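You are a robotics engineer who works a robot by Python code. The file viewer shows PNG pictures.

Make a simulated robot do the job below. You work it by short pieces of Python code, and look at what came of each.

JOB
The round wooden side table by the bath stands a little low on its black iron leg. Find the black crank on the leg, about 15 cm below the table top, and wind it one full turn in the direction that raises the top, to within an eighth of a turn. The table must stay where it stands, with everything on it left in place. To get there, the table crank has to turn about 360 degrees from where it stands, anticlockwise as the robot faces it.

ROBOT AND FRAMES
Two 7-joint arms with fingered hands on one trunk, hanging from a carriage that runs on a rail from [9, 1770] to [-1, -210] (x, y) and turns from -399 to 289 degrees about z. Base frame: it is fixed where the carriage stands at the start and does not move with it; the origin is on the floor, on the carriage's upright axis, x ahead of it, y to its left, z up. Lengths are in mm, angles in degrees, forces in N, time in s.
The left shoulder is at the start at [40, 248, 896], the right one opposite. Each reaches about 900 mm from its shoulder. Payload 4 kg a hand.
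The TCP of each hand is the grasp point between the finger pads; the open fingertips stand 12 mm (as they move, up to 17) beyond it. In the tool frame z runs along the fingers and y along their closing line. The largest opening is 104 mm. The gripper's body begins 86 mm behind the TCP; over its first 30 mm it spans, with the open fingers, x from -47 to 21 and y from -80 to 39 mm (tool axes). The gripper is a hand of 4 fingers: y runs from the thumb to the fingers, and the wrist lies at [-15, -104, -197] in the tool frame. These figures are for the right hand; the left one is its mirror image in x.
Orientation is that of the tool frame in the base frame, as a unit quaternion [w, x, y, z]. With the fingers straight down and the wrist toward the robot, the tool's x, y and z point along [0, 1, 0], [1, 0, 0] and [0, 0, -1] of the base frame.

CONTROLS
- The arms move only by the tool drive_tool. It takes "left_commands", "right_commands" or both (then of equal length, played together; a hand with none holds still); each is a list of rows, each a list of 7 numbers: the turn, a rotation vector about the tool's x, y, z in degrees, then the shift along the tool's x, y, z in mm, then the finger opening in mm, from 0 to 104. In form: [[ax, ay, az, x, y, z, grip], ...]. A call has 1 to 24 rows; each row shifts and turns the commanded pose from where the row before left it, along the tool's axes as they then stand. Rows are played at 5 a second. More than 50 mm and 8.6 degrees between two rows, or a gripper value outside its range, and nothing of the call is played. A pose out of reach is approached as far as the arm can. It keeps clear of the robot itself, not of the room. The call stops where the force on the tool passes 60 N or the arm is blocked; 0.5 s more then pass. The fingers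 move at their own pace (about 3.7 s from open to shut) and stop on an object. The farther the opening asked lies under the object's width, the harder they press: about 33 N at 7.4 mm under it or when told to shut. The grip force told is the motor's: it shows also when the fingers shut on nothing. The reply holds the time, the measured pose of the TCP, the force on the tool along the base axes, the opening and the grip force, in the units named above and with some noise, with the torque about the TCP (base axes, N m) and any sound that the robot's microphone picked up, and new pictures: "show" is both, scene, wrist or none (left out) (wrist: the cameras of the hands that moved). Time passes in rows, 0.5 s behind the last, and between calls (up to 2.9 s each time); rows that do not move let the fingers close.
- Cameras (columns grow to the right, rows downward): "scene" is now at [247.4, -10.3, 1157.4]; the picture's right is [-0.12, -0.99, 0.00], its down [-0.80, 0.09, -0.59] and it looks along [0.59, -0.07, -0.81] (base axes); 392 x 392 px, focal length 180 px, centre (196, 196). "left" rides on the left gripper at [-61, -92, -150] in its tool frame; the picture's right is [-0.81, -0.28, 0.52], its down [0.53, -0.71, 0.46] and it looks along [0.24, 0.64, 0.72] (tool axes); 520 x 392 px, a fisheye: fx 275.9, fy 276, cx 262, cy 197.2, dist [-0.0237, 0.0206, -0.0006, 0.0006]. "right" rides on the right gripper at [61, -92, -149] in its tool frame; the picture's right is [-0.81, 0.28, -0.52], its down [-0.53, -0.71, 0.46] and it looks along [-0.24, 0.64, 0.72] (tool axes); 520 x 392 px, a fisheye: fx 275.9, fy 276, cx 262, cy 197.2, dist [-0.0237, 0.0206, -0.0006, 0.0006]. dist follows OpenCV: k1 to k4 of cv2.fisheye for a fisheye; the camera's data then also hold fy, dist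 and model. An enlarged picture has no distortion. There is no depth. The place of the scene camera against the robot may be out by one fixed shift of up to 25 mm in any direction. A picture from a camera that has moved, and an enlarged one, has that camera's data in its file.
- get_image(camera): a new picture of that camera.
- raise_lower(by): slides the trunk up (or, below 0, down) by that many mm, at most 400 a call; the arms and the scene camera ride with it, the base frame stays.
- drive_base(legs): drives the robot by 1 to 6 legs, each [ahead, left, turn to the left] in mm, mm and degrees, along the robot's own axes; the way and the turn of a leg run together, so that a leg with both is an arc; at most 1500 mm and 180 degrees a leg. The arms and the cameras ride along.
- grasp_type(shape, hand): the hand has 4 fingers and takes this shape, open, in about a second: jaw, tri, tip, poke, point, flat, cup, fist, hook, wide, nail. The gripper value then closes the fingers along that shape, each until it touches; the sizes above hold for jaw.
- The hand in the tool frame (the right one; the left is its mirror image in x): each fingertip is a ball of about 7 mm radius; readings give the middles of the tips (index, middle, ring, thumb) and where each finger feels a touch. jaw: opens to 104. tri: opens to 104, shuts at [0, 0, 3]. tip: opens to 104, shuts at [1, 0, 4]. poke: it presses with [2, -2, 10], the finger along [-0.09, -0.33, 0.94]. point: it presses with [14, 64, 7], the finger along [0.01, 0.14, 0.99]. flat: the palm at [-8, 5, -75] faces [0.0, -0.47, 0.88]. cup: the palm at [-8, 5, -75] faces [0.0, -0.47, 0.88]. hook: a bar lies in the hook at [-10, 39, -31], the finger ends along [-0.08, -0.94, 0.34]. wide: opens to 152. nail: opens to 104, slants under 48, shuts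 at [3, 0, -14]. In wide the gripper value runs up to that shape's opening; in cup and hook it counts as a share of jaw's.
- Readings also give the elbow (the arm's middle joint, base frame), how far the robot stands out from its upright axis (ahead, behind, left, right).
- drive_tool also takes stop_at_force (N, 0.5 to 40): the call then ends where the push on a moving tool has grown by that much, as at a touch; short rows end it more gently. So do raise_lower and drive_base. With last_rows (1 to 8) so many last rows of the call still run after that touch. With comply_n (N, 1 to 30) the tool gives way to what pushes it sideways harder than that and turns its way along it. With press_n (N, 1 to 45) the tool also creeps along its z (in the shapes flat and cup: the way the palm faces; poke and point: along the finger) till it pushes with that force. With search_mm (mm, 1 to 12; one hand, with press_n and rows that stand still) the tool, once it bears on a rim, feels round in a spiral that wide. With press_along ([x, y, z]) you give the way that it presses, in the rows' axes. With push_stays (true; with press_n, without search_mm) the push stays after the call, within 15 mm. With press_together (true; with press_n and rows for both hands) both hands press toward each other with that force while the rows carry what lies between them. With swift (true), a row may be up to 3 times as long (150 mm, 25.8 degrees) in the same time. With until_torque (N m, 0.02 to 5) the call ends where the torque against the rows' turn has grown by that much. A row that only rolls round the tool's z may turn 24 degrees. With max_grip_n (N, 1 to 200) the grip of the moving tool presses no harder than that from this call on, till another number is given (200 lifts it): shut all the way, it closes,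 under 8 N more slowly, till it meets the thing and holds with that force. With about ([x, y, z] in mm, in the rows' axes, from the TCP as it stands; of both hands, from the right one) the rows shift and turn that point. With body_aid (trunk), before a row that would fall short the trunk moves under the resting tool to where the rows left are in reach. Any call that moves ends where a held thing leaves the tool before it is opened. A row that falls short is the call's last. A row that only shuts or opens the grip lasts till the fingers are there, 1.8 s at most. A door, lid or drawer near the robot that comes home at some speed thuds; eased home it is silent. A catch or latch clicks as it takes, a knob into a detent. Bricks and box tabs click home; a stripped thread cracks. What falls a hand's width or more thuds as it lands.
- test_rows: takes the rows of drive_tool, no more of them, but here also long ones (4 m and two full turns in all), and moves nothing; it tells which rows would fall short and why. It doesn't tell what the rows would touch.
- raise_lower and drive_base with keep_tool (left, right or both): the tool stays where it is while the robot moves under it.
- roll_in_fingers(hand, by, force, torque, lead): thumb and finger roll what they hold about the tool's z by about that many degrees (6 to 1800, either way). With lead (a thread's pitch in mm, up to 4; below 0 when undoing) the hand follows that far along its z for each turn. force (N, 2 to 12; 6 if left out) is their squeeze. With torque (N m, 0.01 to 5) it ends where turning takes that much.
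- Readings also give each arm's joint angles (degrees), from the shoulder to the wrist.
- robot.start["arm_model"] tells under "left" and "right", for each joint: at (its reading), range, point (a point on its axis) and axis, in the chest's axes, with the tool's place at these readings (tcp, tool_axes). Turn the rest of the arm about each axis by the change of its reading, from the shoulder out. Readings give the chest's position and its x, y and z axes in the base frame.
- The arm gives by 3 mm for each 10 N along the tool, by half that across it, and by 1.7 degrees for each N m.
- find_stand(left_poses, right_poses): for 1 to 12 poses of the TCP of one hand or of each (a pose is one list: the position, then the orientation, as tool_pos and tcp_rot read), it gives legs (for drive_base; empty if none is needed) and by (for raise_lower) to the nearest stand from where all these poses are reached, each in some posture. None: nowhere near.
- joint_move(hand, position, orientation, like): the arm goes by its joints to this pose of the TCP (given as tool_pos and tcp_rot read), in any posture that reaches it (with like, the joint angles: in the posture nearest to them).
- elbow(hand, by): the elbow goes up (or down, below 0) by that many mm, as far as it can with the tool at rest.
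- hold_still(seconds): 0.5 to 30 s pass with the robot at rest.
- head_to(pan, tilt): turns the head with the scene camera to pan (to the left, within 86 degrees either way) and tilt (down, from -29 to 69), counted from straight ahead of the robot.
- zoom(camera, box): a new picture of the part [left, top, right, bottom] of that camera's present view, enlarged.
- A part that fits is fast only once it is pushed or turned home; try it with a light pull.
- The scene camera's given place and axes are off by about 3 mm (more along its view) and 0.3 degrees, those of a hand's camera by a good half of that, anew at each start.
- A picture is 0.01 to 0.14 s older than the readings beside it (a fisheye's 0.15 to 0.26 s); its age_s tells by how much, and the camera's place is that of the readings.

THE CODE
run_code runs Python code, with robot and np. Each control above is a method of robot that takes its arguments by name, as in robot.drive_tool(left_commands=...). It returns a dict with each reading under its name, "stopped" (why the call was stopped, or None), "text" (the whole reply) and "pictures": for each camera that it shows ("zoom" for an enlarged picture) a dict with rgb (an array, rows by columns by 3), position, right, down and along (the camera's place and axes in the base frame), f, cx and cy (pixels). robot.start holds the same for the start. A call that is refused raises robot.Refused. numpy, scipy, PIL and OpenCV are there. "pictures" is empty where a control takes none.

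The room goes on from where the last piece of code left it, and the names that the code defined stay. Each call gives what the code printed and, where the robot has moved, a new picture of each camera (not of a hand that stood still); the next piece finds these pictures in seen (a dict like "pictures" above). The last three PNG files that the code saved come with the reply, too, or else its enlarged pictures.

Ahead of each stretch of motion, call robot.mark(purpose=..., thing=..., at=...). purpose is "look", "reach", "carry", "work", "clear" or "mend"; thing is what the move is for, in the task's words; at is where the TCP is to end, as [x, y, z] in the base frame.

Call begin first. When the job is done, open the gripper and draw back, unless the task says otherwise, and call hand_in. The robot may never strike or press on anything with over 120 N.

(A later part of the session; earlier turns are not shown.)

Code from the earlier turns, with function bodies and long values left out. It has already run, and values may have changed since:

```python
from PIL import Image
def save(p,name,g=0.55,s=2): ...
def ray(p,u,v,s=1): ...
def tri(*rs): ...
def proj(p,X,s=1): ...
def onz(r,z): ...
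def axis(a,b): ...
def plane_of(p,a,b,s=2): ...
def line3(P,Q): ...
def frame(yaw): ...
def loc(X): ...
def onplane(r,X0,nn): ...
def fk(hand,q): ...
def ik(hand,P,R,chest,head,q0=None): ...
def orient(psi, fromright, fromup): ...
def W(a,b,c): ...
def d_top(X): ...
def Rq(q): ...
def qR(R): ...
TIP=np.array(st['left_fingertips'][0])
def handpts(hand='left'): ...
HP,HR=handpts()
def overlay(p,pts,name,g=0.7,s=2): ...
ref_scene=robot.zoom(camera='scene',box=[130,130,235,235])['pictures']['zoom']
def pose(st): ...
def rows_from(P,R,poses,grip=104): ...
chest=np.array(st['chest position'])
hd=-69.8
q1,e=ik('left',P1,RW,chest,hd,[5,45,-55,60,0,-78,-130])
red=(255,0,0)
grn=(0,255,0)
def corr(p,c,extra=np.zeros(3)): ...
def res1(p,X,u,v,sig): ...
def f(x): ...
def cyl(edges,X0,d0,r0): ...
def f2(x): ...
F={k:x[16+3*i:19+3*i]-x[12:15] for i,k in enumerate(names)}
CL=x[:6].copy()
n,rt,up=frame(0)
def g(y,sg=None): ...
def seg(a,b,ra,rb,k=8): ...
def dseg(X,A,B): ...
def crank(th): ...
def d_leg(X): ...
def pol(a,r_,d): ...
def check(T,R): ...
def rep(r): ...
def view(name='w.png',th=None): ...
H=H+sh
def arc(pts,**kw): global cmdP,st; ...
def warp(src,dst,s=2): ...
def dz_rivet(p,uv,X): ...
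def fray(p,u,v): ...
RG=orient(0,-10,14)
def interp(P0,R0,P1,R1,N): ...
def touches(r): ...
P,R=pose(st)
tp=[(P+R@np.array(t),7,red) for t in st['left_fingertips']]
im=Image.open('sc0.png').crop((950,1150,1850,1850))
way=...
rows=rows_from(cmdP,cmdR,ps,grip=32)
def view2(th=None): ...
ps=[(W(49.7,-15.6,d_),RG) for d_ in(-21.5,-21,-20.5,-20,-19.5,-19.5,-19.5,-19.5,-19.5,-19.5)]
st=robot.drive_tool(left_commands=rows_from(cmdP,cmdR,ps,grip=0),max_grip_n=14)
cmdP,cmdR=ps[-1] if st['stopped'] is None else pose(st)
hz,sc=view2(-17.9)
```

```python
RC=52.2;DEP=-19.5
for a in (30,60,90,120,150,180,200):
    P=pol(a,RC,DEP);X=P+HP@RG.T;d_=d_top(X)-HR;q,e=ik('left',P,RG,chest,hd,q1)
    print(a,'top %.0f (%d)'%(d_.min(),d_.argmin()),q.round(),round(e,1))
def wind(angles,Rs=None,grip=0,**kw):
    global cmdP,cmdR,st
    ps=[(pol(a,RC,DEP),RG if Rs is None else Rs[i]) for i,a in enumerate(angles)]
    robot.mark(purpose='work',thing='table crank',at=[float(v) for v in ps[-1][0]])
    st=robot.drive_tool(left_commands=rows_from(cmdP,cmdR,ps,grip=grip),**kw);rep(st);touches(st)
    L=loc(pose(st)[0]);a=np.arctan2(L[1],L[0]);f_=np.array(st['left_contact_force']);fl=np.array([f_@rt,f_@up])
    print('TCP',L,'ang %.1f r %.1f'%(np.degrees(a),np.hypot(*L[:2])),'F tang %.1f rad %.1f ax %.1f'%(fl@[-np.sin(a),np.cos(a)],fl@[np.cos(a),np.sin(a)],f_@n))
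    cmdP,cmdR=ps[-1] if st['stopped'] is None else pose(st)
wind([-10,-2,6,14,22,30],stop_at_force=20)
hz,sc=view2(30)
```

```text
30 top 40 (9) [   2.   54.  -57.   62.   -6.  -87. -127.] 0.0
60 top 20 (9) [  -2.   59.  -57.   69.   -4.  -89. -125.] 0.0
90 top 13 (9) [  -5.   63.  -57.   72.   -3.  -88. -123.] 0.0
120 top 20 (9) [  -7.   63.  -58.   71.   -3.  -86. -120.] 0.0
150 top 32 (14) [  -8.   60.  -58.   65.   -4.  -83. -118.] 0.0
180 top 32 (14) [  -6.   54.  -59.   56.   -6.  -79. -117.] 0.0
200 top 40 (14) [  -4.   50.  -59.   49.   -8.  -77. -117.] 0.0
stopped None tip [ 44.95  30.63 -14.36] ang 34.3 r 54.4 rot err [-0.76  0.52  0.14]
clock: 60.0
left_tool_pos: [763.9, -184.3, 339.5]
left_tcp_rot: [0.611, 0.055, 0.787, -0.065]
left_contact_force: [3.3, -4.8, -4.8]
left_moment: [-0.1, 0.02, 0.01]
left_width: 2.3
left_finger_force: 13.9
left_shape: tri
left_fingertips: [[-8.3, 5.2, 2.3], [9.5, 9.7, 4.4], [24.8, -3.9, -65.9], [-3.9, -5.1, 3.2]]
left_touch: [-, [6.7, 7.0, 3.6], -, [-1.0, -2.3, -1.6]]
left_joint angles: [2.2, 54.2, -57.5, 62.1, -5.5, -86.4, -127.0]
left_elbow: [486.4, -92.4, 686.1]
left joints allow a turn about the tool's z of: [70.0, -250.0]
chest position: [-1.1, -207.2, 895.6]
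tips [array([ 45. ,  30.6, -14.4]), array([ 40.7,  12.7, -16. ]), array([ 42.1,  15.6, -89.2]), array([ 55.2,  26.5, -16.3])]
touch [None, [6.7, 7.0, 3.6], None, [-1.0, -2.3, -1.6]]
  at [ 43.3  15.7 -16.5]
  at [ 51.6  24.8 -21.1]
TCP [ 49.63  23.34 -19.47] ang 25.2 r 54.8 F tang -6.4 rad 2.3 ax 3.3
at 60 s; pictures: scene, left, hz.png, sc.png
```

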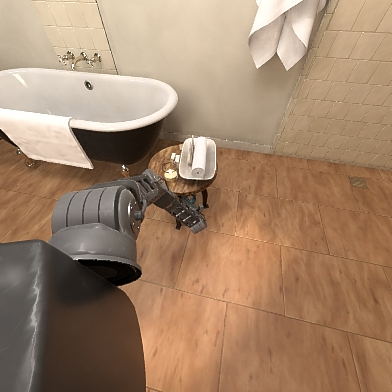

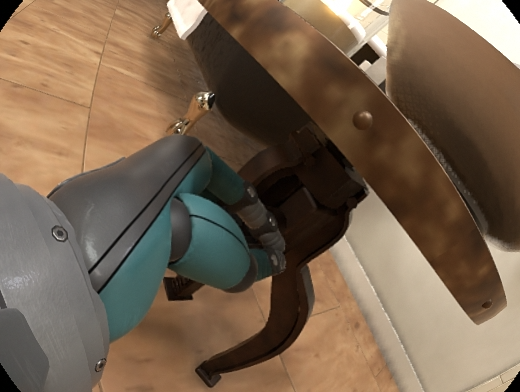

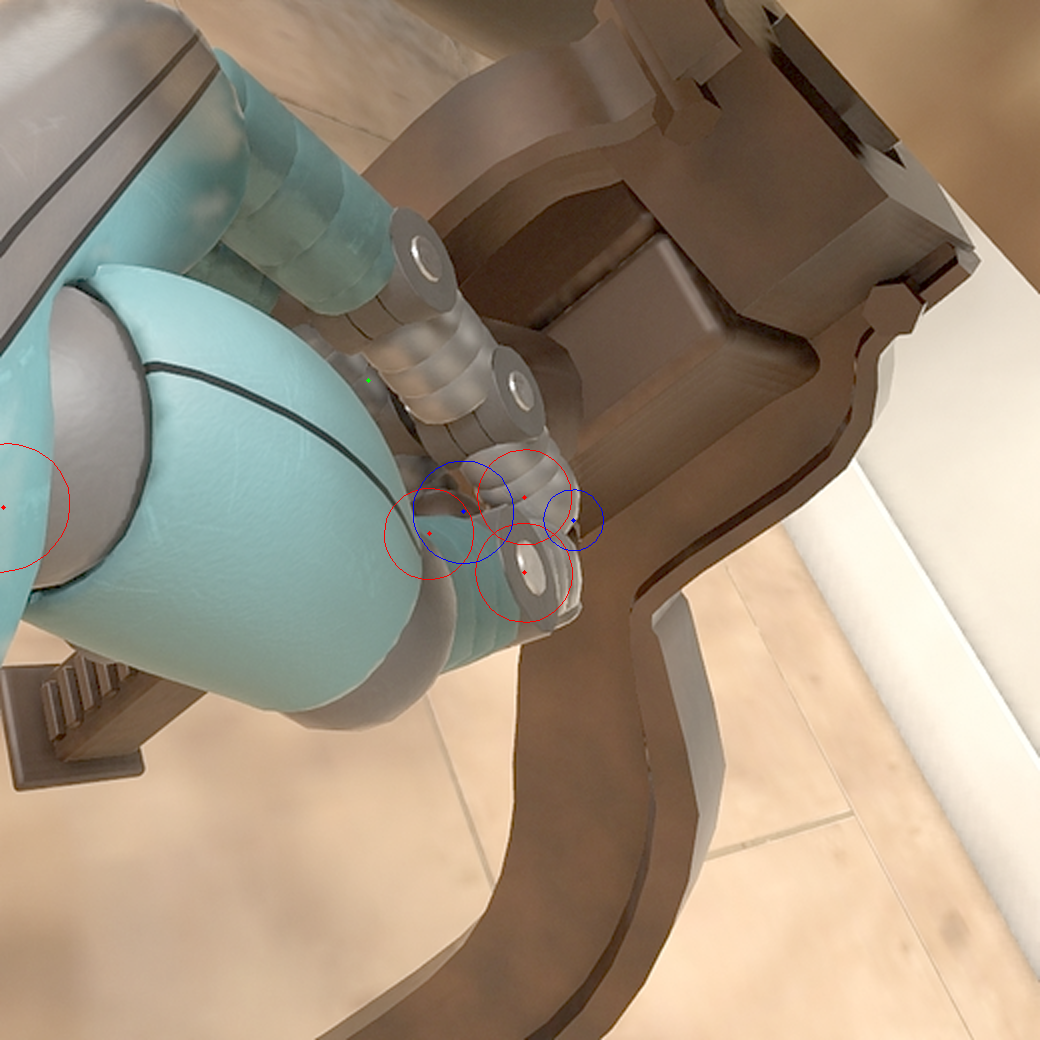

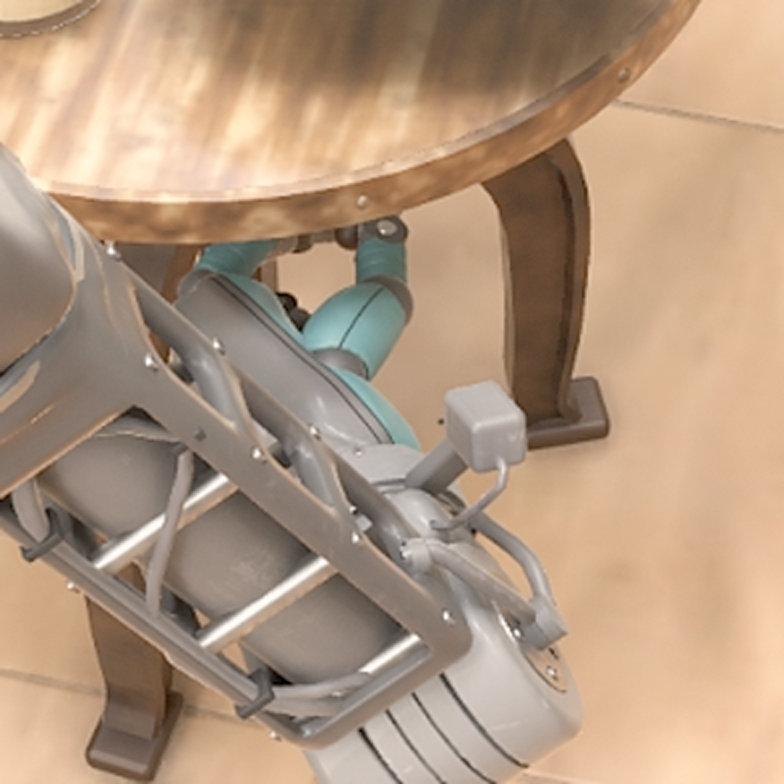

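```python
RG2=orient(-20,-12,9)
for a in (22,60,90,120):
    P=pol(a,RC,DEP);X=P+HP@RG2.T;d_=d_top(X)-HR;q,e=ik('left',P,RG2,chest,hd,q1)
    print(a,'top %.0f (%d)'%(d_.min(),d_.argmin()),q.round(),round(e,1))
Pt=pol(21.5,52,-20)
ps=[(pol(23,52,-19.5),RG),(Pt,RG),(Pt,RG)]+interp(Pt,RG,Pt,RG2,4)
rows=rows_from(cmdP,cmdR,ps,grip=18);rows[0][6]=0
t_=robot.test_rows(left_commands=rows)['text'];print(t_)
if t_.startswith('every'):
    robot.mark(purpose='mend',thing='table crank',at=[float(v) for v in Pt])
    st=robot.drive_tool(left_commands=rows);RG=RW=RG2;rep(st);touches(st)
    cmdP,cmdR=ps[-1] if st['stopped'] is None else pose(st)
    hz,sc=view2(22)
```

```text
22 top 50 (3) [   8.   43.  -67.   41.  -16.  -90. -134.] 0.0
60 top 24 (3) [   3.   51.  -65.   54.  -15.  -95. -134.] 0.0
90 top 17 (3) [  -0.   54.  -65.   57.  -14.  -95. -131.] 0.0
120 top 24 (3) [  -2.   54.  -65.   55.  -13.  -94. -129.] 0.0
every row is in reach
left fingertips at the last pose, as now bent (base frame): [[767.0, -182.0, 344.0], [769.0, -172.0, 329.0], [697.0, -165.0, 321.0], [765.0, -190.0, 336.0]]
stopped None tip [ 38.11  33.04 -12.23] ang 40.9 r 50.4 rot err [-0.37  0.03  0.05]
clock: 62.0
left_tool_pos: [763.3, -183.4, 336.1]
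left_tcp_rot: [0.65, 0.201, 0.732, 0.038]
left_contact_force: [0.1, 0.8, 0.9]
left_moment: [-0.01, -0.01, 0.0]
left_width: 17.9
left_finger_force: 0.0
left_shape: tri
left_fingertips: [[-9.2, 15.8, 3.4], [9.1, 16.6, 2.6], [24.6, -7.6, -55.6], [0.1, -16.9, 3.8]]
left_joint angles: [7.8, 42.6, -66.0, 40.6, -16.7, -90.3, -133.6]
left_elbow: [451.0, -131.6, 641.7]
left joints allow a turn about the tool's z of: [20.0, -230.0]
chest position: [-1.1, -205.1, 896.4]
tips [array([ 38.1,  33. , -12.2]), array([ 30.9,  16.3, -14.2]), array([ 35.8,   3. , -77.5]), array([ 65. ,  13.9, -20.5])]
touch None
at 62 s; pictures: scene, left, hz.png, sc.png
```

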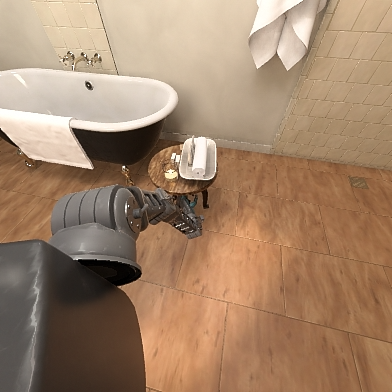

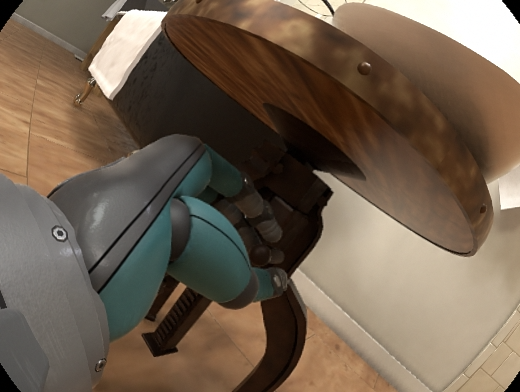

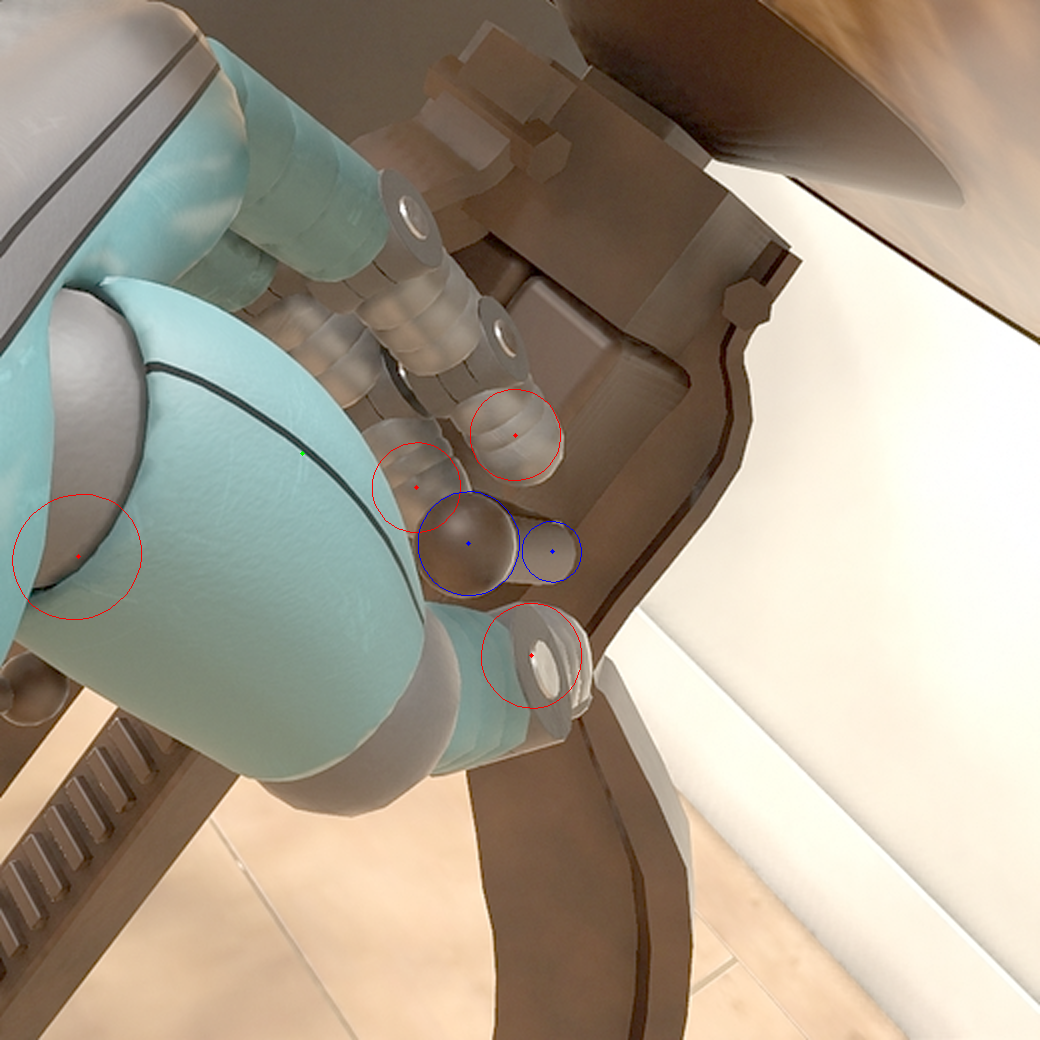

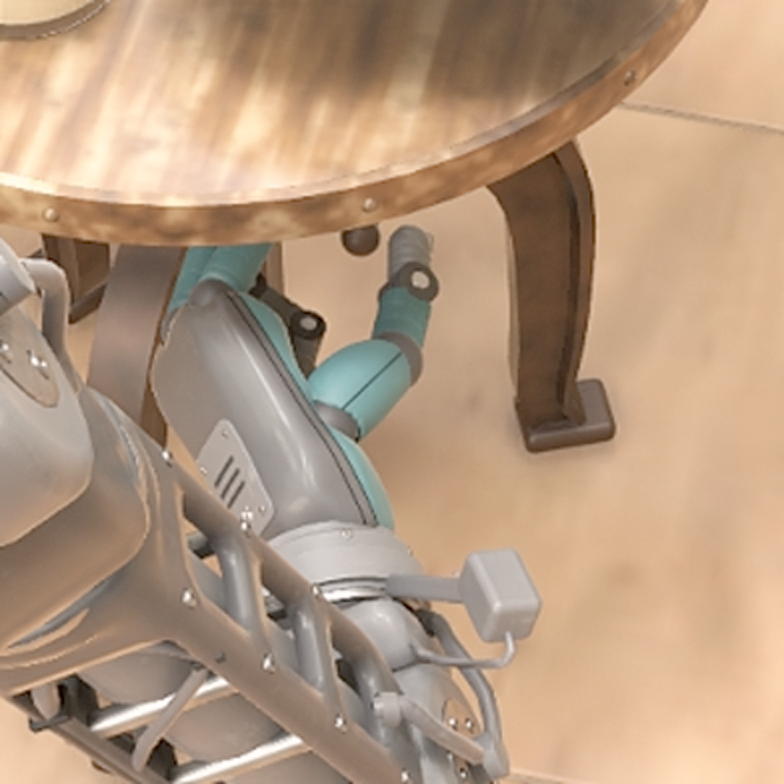

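```python
def wind(pts,grip=0,**kw):
    global cmdP,cmdR,st,RW
    ps=[(pol(*p_[:3]),p_[3] if len(p_)>3 else RG) for p_ in pts]
    robot.mark(purpose='work',thing='table crank',at=[float(v) for v in ps[-1][0]])
    st=robot.drive_tool(left_commands=rows_from(cmdP,cmdR,ps,grip=grip),**kw);RW=ps[-1][1];rep(st);touches(st)
    L=loc(pose(st)[0]);a=np.arctan2(L[1],L[0]);f_=np.array(st['left_contact_force']);fl=np.array([f_@rt,f_@up])
    print('TCP',L,'ang %.1f r %.1f'%(np.degrees(a),np.hypot(*L[:2])),'F tang %.1f rad %.1f ax %.1f'%(fl@[-np.sin(a),np.cos(a)],fl@[np.cos(a),np.sin(a)],f_@n))
    cmdP,cmdR=ps[-1] if st['stopped'] is None else pose(st)
wind([(21.5,52,-21)]*6,max_grip_n=14)
if st.get('left_touch') and st['left_finger_force']>8:
    wind([(a,np.interp(a,[22,30,40,70,105],[52,48,46.5,48,51]),-21.5) for a in(28,36,45,55,65,75,85,95,105)],stop_at_force=22)
hz,sc=view2(99)
```

```text
stopped None tip [ 48.5   27.35 -15.83] ang 29.4 r 55.7 rot err [-0.42  0.15  0.32]
clock: 63.6
left_tool_pos: [762.6, -184.5, 335.0]
left_tcp_rot: [0.649, 0.199, 0.733, 0.039]
left_contact_force: [2.5, -1.9, -0.6]
left_mean force: [0.64, -1.15, -0.12]
left_moment: [-0.01, 0.03, 0.1]
left_width: 4.3
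left_finger_force: 14.4
left_shape: tri
left_fingertips: [[-7.9, 5.1, 3.2], [8.6, 8.8, 3.4], [24.9, -6.3, -62.4], [0.6, -8.9, 2.9]]
left_touch: [[-3.6, 4.3, 2.9], [5.3, 7.4, 9.1], -, [0.0, -4.9, -1.2]]
left_joint angles: [7.8, 42.5, -65.9, 40.6, -16.6, -90.3, -133.6]
left_elbow: [443.3, -130.7, 642.5]
left joints allow a turn about the tool's z of: [20.0, -230.0]
chest position: [-0.5, -205.4, 896.3]
tips [array([ 48.5,  27.3, -15.8]), array([ 39.5,  13. , -16. ]), array([ 34.5,   3.2, -84.6]), array([ 58.4,  15. , -20.2])]
touch [[-3.6, 4.3, 2.9], [5.3, 7.4, 9.1], None, [0.0, -4.9, -1.2]]
  at [ 47.7  23.1 -16.6]
  at [ 43.1  14.8 -10.6]
  at [ 54.1  17.5 -23.1]
TCP [ 49.83  18.84 -20.77] ang 20.7 r 53.3 F tang -1.2 rad 1.6 ax 2.5
stopped None tip [ -7.22  61.69 -14.7 ] ang 96.7 r 62.1 rot err [-0.35  0.19  0.08]
clock: 67.0
left_tool_pos: [764.3, -127.9, 368.0]
left_tcp_rot: [0.649, 0.201, 0.733, 0.038]
left_contact_force: [2.4, -6.8, 0.2]
left_moment: [-0.04, 0.0, 0.04]
left_width: 1.9
left_finger_force: 14.1
left_shape: tri
left_fingertips: [[-9.4, 4.6, 2.6], [8.9, 4.8, 2.3], [25.1, -4.6, -66.5], [-9.1, -6.4, 1.6]]
left_touch: [[-4.5, 2.5, 3.4], [4.5, 3.8, 2.5], -, [-5.1, -5.1, -3.6]]
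left_joint angles: [-1.3, 54.3, -64.5, 57.3, -13.4, -94.7, -130.2]
left_elbow: [479.0, -78.0, 687.2]
left joints allow a turn about the tool's z of: [50.0, -250.0]
chest position: [0.6, -206.9, 896.8]
tips [array([ -7.2,  61.7, -14.7]), array([-13.8,  44.7, -16.4]), array([-24.8,  37.2, -86.4]), array([  2.6,  58.1, -18.4])]
touch [[-4.5, 2.5, 3.4], [4.5, 3.8, 2.5], None, [-5.1, -5.1, -3.6]]
  at [ -6.8  56.3 -14.8]
  at [-11.3  48.4 -16.1]
  at [ -1.1  55.6 -23.4]
TCP [ -6.77  51.84 -19.07] ang 97.4 r 52.3 F tang -6.8 rad -0.7 ax 2.4
at 67 s; pictures: scene, left, hz.png, sc.png
```

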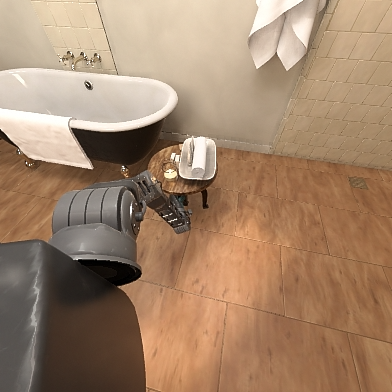

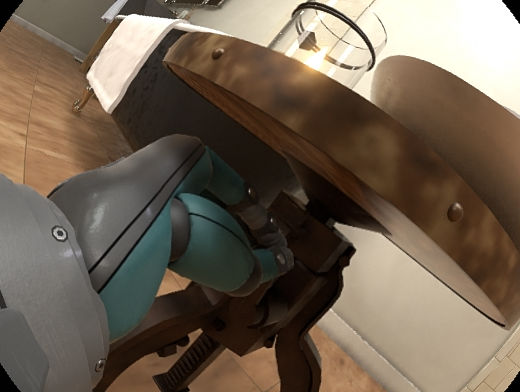

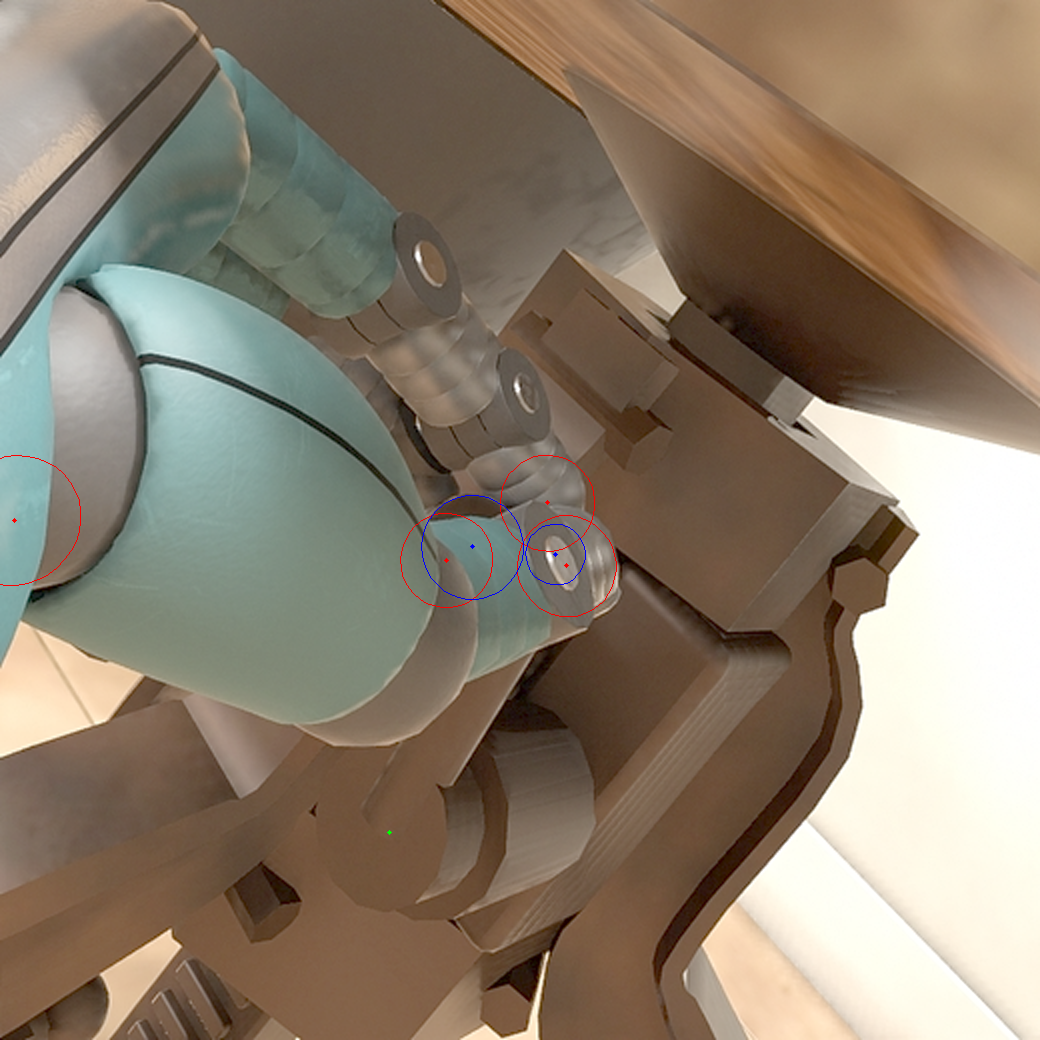

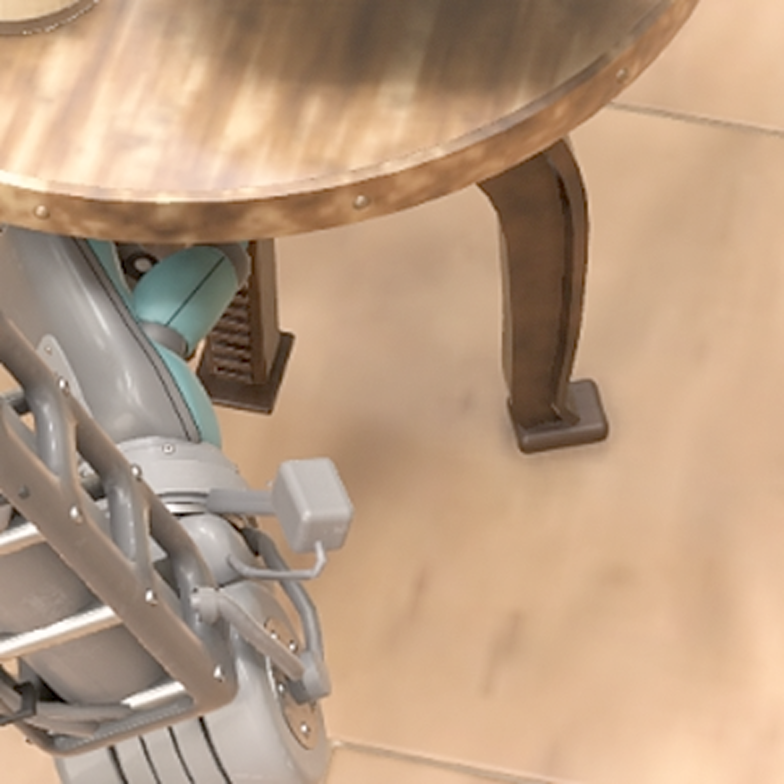

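```python
o,d=fray(corr(seen['left'],CL),455,211.5);X=F['riv3'];print('rivet',o+d*((X-o)[:2]@d[:2])/(d[:2]@d[:2])-X)
pts=[]
for a in (112,122,133,144,155,166,177,188,198):
    t=np.interp(a,[125,198],[0,1]);R=orient(-20+10*t,-12,9+7*t)
    pts.append((a,np.interp(a,[105,112,130,165,198],[51,47,47,51,53.5]),-21.5,R))
    P=pol(*pts[-1][:3]);X=P+HP[3:]@R.T;q,e=ik('left',P,R,chest,hd,q1);print(a,'top %.0f leg %.0f'%((d_top(X)-HR[3:]).min(),np.delete(d_leg(X)-HR[3:],[4,5]).min()),q.round(),round(e,1))
t_=robot.test_rows(left_commands=rows_from(cmdP,cmdR,[(pol(*p_[:3]),p_[3]) for p_ in pts],grip=0))['text'];print(t_)
if t_.startswith('every'):
    wind(pts,stop_at_force=18);RG=pts[-1][3]
    hz,sc=view2(192)
```

```text
rivet [0.08 2.1  2.47]
112 top 26 leg 54 [  -1.   53.  -65.   55.  -14.  -94. -129.] 0.0
122 top 29 leg 55 [  -2.   52.  -65.   53.  -14.  -93. -129.] 0.0
133 top 34 leg 56 [  -3.   52.  -65.   53.  -13.  -92. -127.] 0.0
144 top 40 leg 58 [  -3.   52.  -64.   53.  -13.  -90. -126.] 0.0
155 top 47 leg 57 [  -4.   52.  -64.   53.  -12.  -88. -125.] 0.0
166 top 51 leg 52 [  -4.   52.  -64.   51.  -12.  -86. -124.] 0.0
177 top 50 leg 47 [  -4.   51.  -64.   50.  -11.  -83. -124.] 0.0
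188 top 51 leg 41 [  -3.   50.  -63.   48.  -11.  -81. -123.] 0.0
198 top 51 leg 35 [  -3.   49.  -63.   46.  -11.  -79. -123.] 0.0
every row is in reach
left fingertips at the last pose, as now bent (base frame): [[768.0, -82.0, 308.0], [762.0, -78.0, 291.0], [693.0, -70.0, 293.0], [764.0, -92.0, 307.0]]
stopped None tip [-58.72  -3.88  -9.33] ang -176.2 r 58.9 rot err [-0.04 -0.41  0.39]
clock: 70.7
left_tool_pos: [765.5, -83.2, 303.7]
left_tcp_rot: [0.607, 0.138, 0.783, -0.017]
left_contact_force: [2.5, 1.4, 5.7]
left_moment: [-0.04, -0.03, -0.04]
left_width: 2.4
left_finger_force: 14.0
left_shape: tri
left_fingertips: [[-8.7, 10.2, 4.4], [9.6, 2.7, 1.9], [25.1, -4.6, -66.5], [-11.0, 2.3, -1.4]]
left_touch: [-, [7.0, 1.8, -1.6], -, [-6.4, 2.1, -4.2]]
left_joint angles: [-2.8, 48.9, -62.9, 46.3, -10.6, -78.9, -123.0]
left_elbow: [455.2, -81.4, 659.1]
left joints allow a turn about the tool's z of: [20.0, -110.0]
chest position: [-0.3, -204.9, 894.9]
tips [array([-58.7,  -3.9,  -9.3]), array([-55.6, -21.7, -17.6]), array([-64.9, -19.6, -87.5]), array([-51.8,  -1.3, -16.2])]
touch [None, [7.0, 1.8, -1.6], None, [-6.4, 2.1, -4.2]]
  at [-54.9 -18.5 -20.5]
  at [-53.1  -5.  -19.9]
TCP [-51.47 -12.46 -17.87] ang -166.4 r 53.0 F tang -5.9 rad 0.0 ax 2.5
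at 71 s; pictures: scene, left, hz.png, sc.png
```

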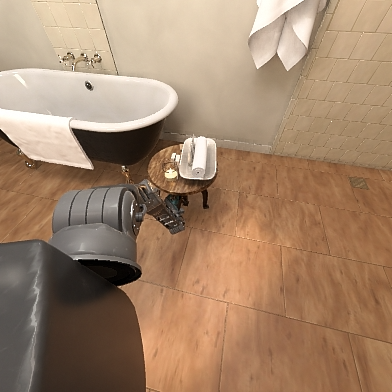

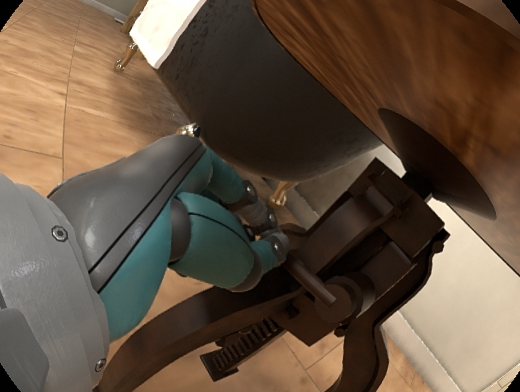

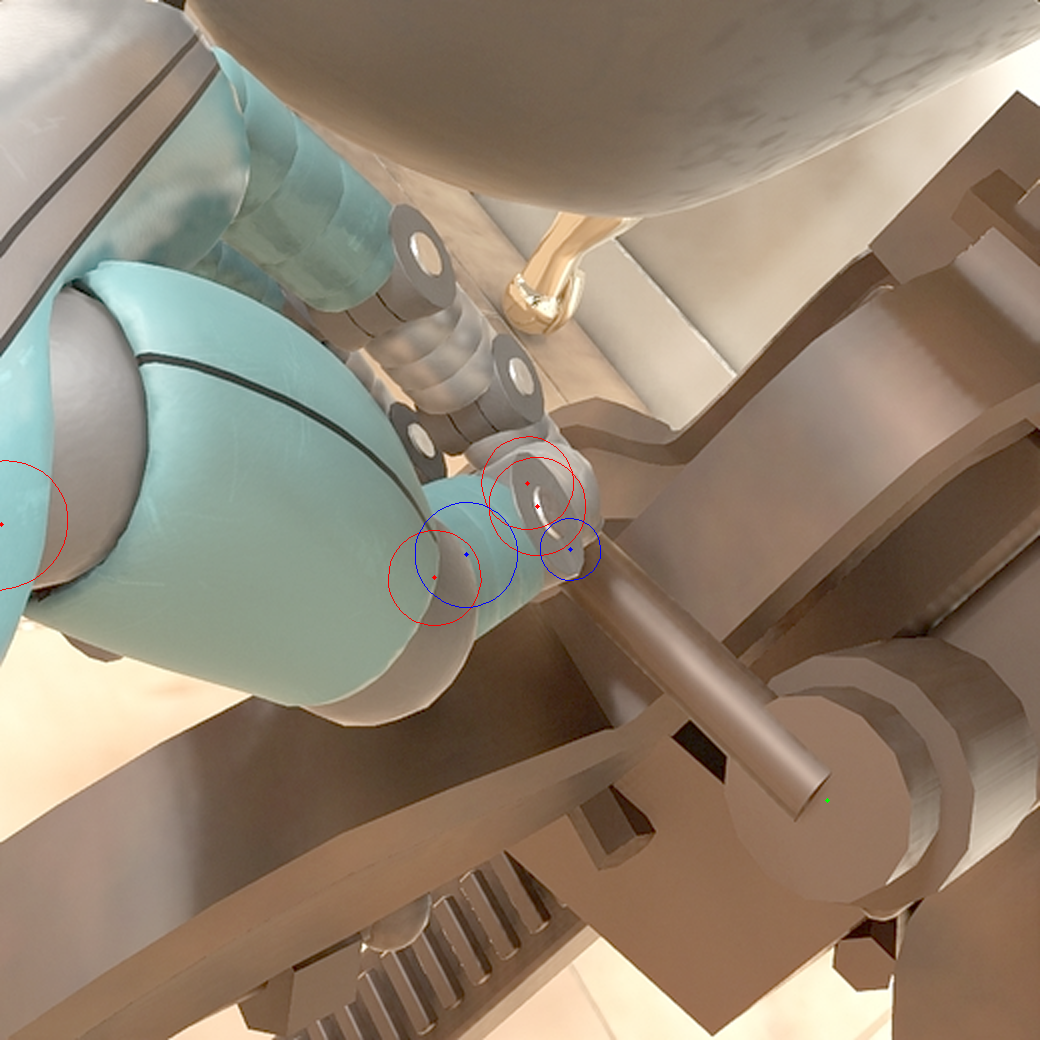

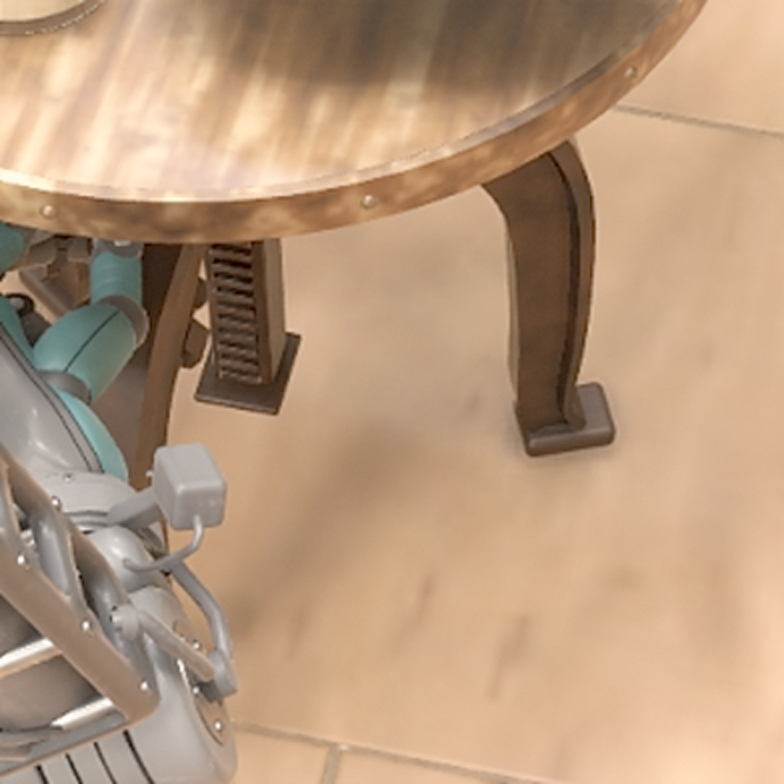

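```python
def arm_angle(p,uv,dep=-2.5):
    L=loc(onplane(ray(p,*uv,2),H+dep*n,n));return np.degrees(np.arctan2(L[1],L[0]))%360,np.hypot(*L[:2])
print('hub seen',loc(onplane(ray(hz,819,798,2),H,n)),'knee',loc(onplane(ray(hz,615,727,2),F['kR'],n)),loc(F['kR']))
def ftip(th,s_,dep=1,gap=12):
    c,sn=np.cos(np.radians(th)),np.sin(np.radians(th));return np.array([s_*c+gap*sn,s_*sn-gap*c,dep])
for o_ in((-25,-20,25),(-20,-20,25),(-30,-22,28)):
    RP=orient(*o_);print(o_)
    for th in(192,215,230,240,250,260,272):
        s_=29.5-7*np.radians(th-192);T=W(*ftip(th,s_));q,e=ik('left',T-RP@TIP-8*up,RP,chest,hd,q1)
        print('  ',th,ftip(th,s_).round(1),check(T,RP).round(1),q.round(),round(e,1),(d_leg(T+(HP[3:]-TIP)@RP.T)-HR[3:]).min().round())
```

```text
hub seen [-0.76 -0.74  0.  ] knee [-27.05 -23.81   5.58] [-25.47 -22.87   5.58]
(-25, -20, 25)
   192 [-31.4   5.6   1. ] [192.4  16.9  21.7  11.8   1.3  64.3] [   1.   50.  -69.   51.  -17.  -80. -137.] 0.0 27.0
   215 [-28.7  -5.5   1. ] [-144.7   20.2   21.8    8.9    0.9   75.3] [   2.   47.  -70.   46.  -17.  -78. -137.] 0.0 17.0
   230 [-25.2 -11.3   1. ] [-129.3   22.2   21.6    6.9    0.5   81.2] [   3.   45.  -70.   43.  -17.  -77. -137.] 0.0 12.0
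   240 [-22.2 -14.5   1. ] [-119.4   23.2   21.5    5.7    0.9   84.3] [   4.   44.  -70.   41.  -18.  -77. -137.] 0.0 10.0
   250 [-18.9 -17.    1. ] [-109.2   24.3   21.3    4.4    2.5   86.8] [   4.   43.  -70.   39.  -18.  -76. -137.] 0.0 9.0
   260 [-15.5 -18.8   1. ] [-99.5  25.1  21.1   3.3   4.4  88.6] [   5.   42.  -70.   38.  -18.  -76. -137.] 0.0 9.0
   272 [-11.3 -20.1   1. ] [-87.3  26.1  20.2   2.    7.8  90. ] [   5.   42.  -71.   37.  -18.  -75. -137.] 0.0 11.0
(-20, -20, 25)
   192 [-31.4   5.6   1. ] [192.4  17.4  23.6  11.8   1.3  61.9] [  -0.   53.  -67.   55.  -15.  -80. -136.] 0.0 28.0
   215 [-28.7  -5.5   1. ] [-144.7   20.7   23.8    8.8    0.9   70.6] [   1.   50.  -67.   51.  -15.  -78. -135.] 0.0 18.0
   230 [-25.2 -11.3   1. ] [-129.3   22.7   23.6    6.8    0.5   74.4] [   2.   48.  -68.   48.  -16.  -77. -135.] 0.0 14.0
   240 [-22.2 -14.5   1. ] [-119.4   23.7   23.3    5.5    0.9   76.9] [   3.   47.  -68.   46.  -16.  -77. -135.] 0.0 12.0
   250 [-18.9 -17.    1. ] [-109.2   24.7   23.     4.3    2.5   79.3] [   3.   46.  -68.   45.  -16.  -76. -135.] 0.0 11.0
   260 [-15.5 -18.8   1. ] [-99.5  25.5  22.7   3.1   4.4  81.4] [   4.   45.  -68.   44.  -16.  -76. -136.] 0.0 12.0
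   272 [-11.3 -20.1   1. ] [-87.3  26.5  21.8   1.8   7.8  83.6] [   4.   45.  -68.   43.  -16.  -76. -136.] 0.0 15.0
(-30, -22, 28)
   192 [-31.4   5.6   1. ] [192.4  16.8  19.9  11.8   1.3  63. ] [   0.   51.  -71.   52.  -18.  -80. -140.] 0.0 28.0
   215 [-28.7  -5.5   1. ] [-144.7   20.2   20.6    9.     0.9   74.1] [   1.   48.  -72.   47.  -19.  -78. -139.] 0.0 18.0
   230 [-25.2 -11.3   1. ] [-129.3   22.3   21.     7.     0.5   79.9] [   2.   46.  -72.   44.  -19.  -77. -139.] 0.0 13.0
   240 [-22.2 -14.5   1. ] [-119.4   23.4   21.3    5.8    0.9   83.1] [   3.   45.  -72.   42.  -19.  -76. -139.] 0.0 10.0
   250 [-18.9 -17.    1. ] [-109.2   24.5   21.6    4.5    2.5   85.6] [   3.   44.  -72.   41.  -19.  -76. -139.] 0.0 8.0
   260 [-15.5 -18.8   1. ] [-99.5  25.4  21.4   3.3   4.4  87.4] [   4.   44.  -72.   40.  -20.  -76. -139.] 0.0 8.0
   272 [-11.3 -20.1   1. ] [-87.3  26.4  20.7   2.    7.8  88.7] [   4.   43.  -72.   39.  -20.  -75. -140.] 0.0 9.0
at 71 s; pictures: none, as the robot has not moved
```

```python
RP=orient(-22,-18,26)
Pa=pol(192.5,52.5,-21)
ps=[(Pa,RG)]*4+[(W(-51,-10,-24),RG)]
way=[(-50,-3,-29),(-45,6,-34),(-35,12,-38),(-22,13,-40),(-8,12,-41)]
ro=interp(Pa,RG,Pa,RP,5)
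ps+=[(W(*p_),ro[i][1]) for i,p_ in enumerate(way)]
rows=rows_from(cmdP,cmdR,ps,grip=104)
t_=robot.test_rows(left_commands=rows)['text'];print(t_)
if t_.startswith('every'):
    robot.mark(purpose='reach',thing='table crank',at=[float(v) for v in W(-32,12,0)-RP@TIP])
    st=robot.drive_tool(left_commands=rows);RW=RP;rep(st);touches(st)
    cmdP,cmdR=ps[-1] if st['stopped'] is None else pose(st)
    if st['stopped'] is None and not st.get('left_touch'):
        st=robot.grasp_type(shape='tip',hand='left');rep(st);touches(st)
    hz,sc=view2(192)
```

```text
every row is in reach
left fingertips at the last pose, as now bent (base frame): [[753.0, -124.0, 337.0], [742.0, -121.0, 320.0], [676.0, -102.0, 333.0], [745.0, -130.0, 339.0]]
stopped None tip [-53.01  35.9  -11.01] ang 145.9 r 64.0 rot err [-0.36  0.25  0.23]
clock: 73.4
left_tool_pos: [742.7, -127.3, 329.8]
left_tcp_rot: [0.537, 0.257, 0.803, -0.002]
left_contact_force: [0.0, -0.1, 0.2]
left_moment: [0.0, 0.0, 0.0]
left_width: 103.5
left_finger_force: 0.0
left_shape: tri
left_fingertips: [[-9.1, 58.0, 3.4], [9.3, 59.2, 4.7], [25.6, -7.5, -55.4], [0.1, -60.2, 2.4]]
left_joint angles: [-4.8, 59.9, -66.0, 67.8, -11.3, -85.3, -136.3]
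left_elbow: [492.6, -63.4, 708.2]
left joints allow a turn about the tool's z of: [70.0, -100.0]
chest position: [-1.6, -205.1, 895.1]
tips [array([-53. ,  35.9, -11. ]), array([-61.3,  19.8, -14.7]), array([-26.9,  12.9, -99. ]), array([ 45.5,  -3.9, -63.6])]
touch None
stopped None tip [-52.81  26.4  -15.42] ang 153.4 r 59.0 rot err [-0.39  0.16  0.23]
clock: 74.3
left_tool_pos: [742.6, -127.6, 329.8]
left_tcp_rot: [0.538, 0.257, 0.803, -0.002]
left_contact_force: [0.2, 0.8, -0.8]
left_moment: [-0.02, 0.01, 0.01]
left_width: 100.0
left_finger_force: 0.0
left_shape: tip
left_fingertips: [[0.4, 53.7, 3.7], [8.9, -3.0, -42.9], [25.6, -7.5, -55.4], [0.1, -60.2, 2.4]]
left_joint angles: [-4.8, 59.9, -66.0, 67.8, -11.3, -85.3, -136.3]
left_elbow: [492.6, -63.4, 708.2]
chest position: [-1.7, -205.4, 895.1]
tips [array([-52.8,  26.4, -15.4]), array([-20.1,  23.2, -81.6]), array([-26.6,  12.8, -99.1]), array([ 45.8,  -3.9, -63.7])]
touch None
at 74 s; pictures: scene, left, hz.png, sc.png
```

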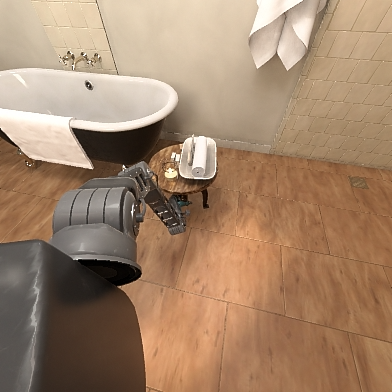

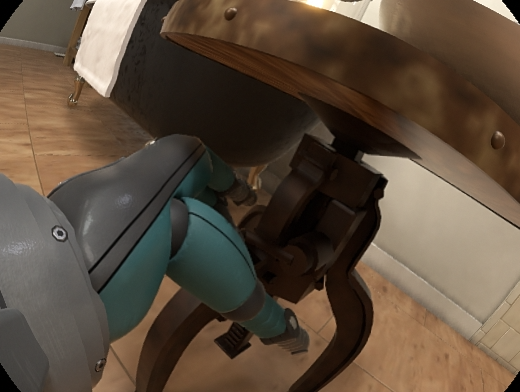

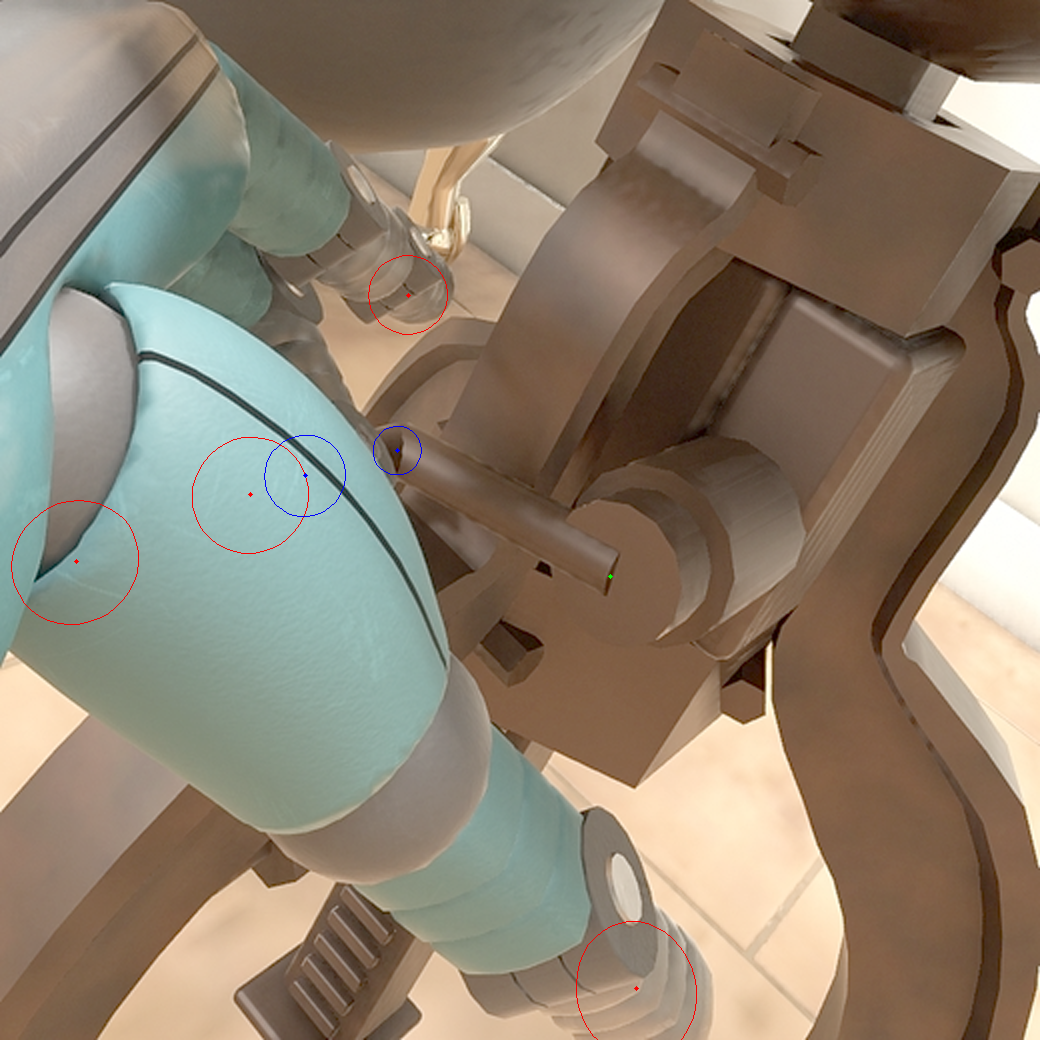

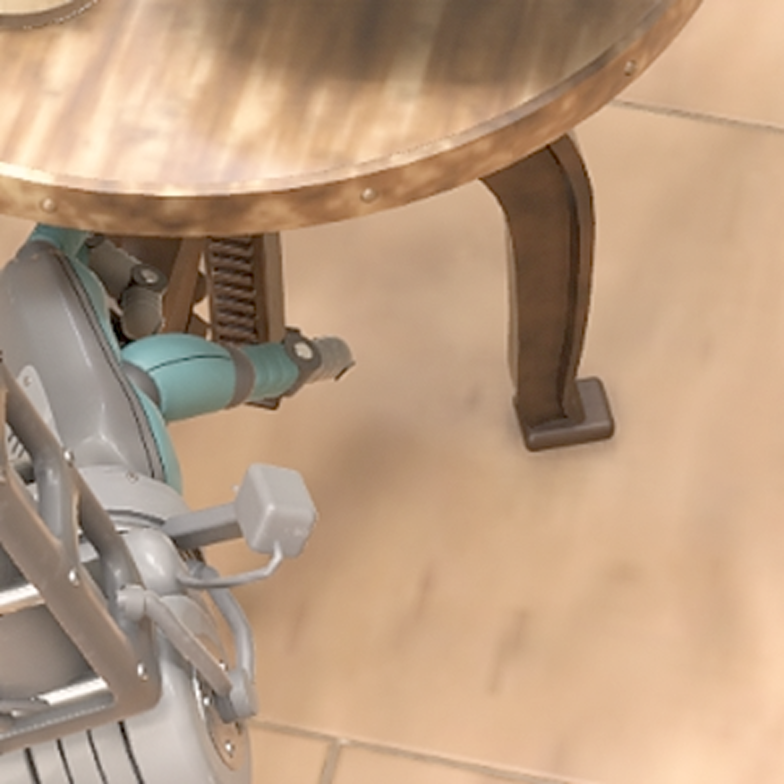

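```python
TIP=np.array([0,56.5,3.3])
Cm=np.array([[0.92,0.05,0.1],[0.05,0.7,0.35],[0.1,0.35,0.6]])+0.15*np.eye(3)
def tipmove(Ls,R=None,purpose='work',grip=104,**kw):
    global cmdP,cmdR,st,RW
    Rs=R if isinstance(R,list) else [RP if R is None else R]*len(Ls)
    ps=[(W(*L)-R_@TIP,R_) for L,R_ in zip(Ls,Rs)]
    robot.mark(purpose=purpose,thing='table crank',at=[float(v) for v in ps[-1][0]])
    st=robot.drive_tool(left_commands=rows_from(cmdP,cmdR,ps,grip=grip),**kw);RW=Rs[-1];rep(st);touches(st)
    f_=np.array(st['left_contact_force']);print('cmd tip',np.array(Ls[-1]).round(1),'F local',np.array([f_@rt,f_@up,f_@n]))
    cmdP,cmdR=ps[-1] if st['stopped'] is None else pose(st)
def loaded(th,s_,dep=0.5,tau=300):
    t=np.array([-np.sin(np.radians(th)),np.cos(np.radians(th)),0]);return ftip(th,s_,dep,11.5)+Cm@(t*tau/s_)
tipmove([(-45,22,-6),(-37,17,-1),(-32,12.5,0)],purpose='reach',stop_at_force=4,max_grip_n=200)
TIP=np.array(st['left_fingertips'][0])
if st['stopped'] is None:
    Ls=[ftip(190,29.7,0)]+[loaded(th,29.5-7*np.radians(th-192)) for th in(192,202,212,222)];print(np.array(Ls))
    tipmove(Ls,stop_at_force=20)
hz,sc=view2(222)
```

```text
stopped None tip [-31.69  12.52   0.93] ang 158.4 r 34.1 rot err [-0.45  0.28  0.17]
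clock: 75.9
left_tool_pos: [758.1, -152.6, 314.2]
left_tcp_rot: [0.537, 0.257, 0.803, -0.003]
left_contact_force: [0.2, -0.1, -0.1]
left_moment: [-0.04, -0.01, 0.0]
left_width: 104.2
left_finger_force: 0.0
left_shape: tip
left_fingertips: [[0.2, 57.9, 2.5], [9.0, -3.7, -47.6], [25.6, -7.5, -55.4], [0.1, -60.2, 2.4]]
left_joint angles: [-0.8, 55.7, -65.7, 60.4, -12.4, -82.0, -139.1]
left_elbow: [484.0, -80.1, 686.5]
left joints allow a turn about the tool's z of: [70.0, -360.0]
chest position: [-1.7, -205.4, 895.1]
tips [array([-31.7,  12.5,   0.9]), array([  4.1,   9.4, -70.4]), array([ -1.6,  -2.7, -83.6]), array([ 70.8, -19.4, -48.3])]
touch None
cmd tip [-32.   12.5   0. ] F local [ 0.1 -0.1  0.2]
[[-31.33   6.66   0.  ]
 [-29.48  -3.23  -2.77]
 [-26.77  -8.09  -2.55]
 [-23.22 -12.28  -2.2 ]
 [-19.01 -15.69  -1.74]]
stopped None tip [-26.8   -9.85  -1.48] ang -159.8 r 28.6 rot err [ 0.26 -0.48  0.67]
clock: 77.8
left_tool_pos: [756.3, -161.2, 289.1]
left_tcp_rot: [0.541, 0.257, 0.801, 0.006]
left_contact_force: [-1.4, 5.0, 8.1]
left_moment: [0.34, -0.29, 0.26]
left_width: 104.2
left_finger_force: 0.1
left_shape: tip
left_fingertips: [[0.2, 61.6, 0.8], [9.0, -3.7, -47.6], [25.6, -7.5, -55.4], [0.1, -60.2, 2.4]]
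left_touch: [[1.1, 58.7, 4.9], -, -, -]
left_joint angles: [2.6, 48.0, -66.4, 48.8, -14.3, -79.3, -139.5]
left_elbow: [465.3, -104.2, 659.2]
left joints allow a turn about the tool's z of: [40.0, -220.0]
chest position: [-1.4, -204.1, 894.9]
tips [array([-26.8,  -9.9,  -1.5]), array([ 13.2, -16.2, -72.5]), array([  7.5, -28.3, -85.5]), array([ 79.4, -45.5, -49.4])]
touch [[1.1, 58.7, 4.9], None, None, None]
  at [-23.6 -13.2   0.7]
cmd tip [-19.  -15.7  -1.7] F local [-5.   8.1 -1.4]
at 78 s; pictures: scene, right, left, hz.png, sc.png
```

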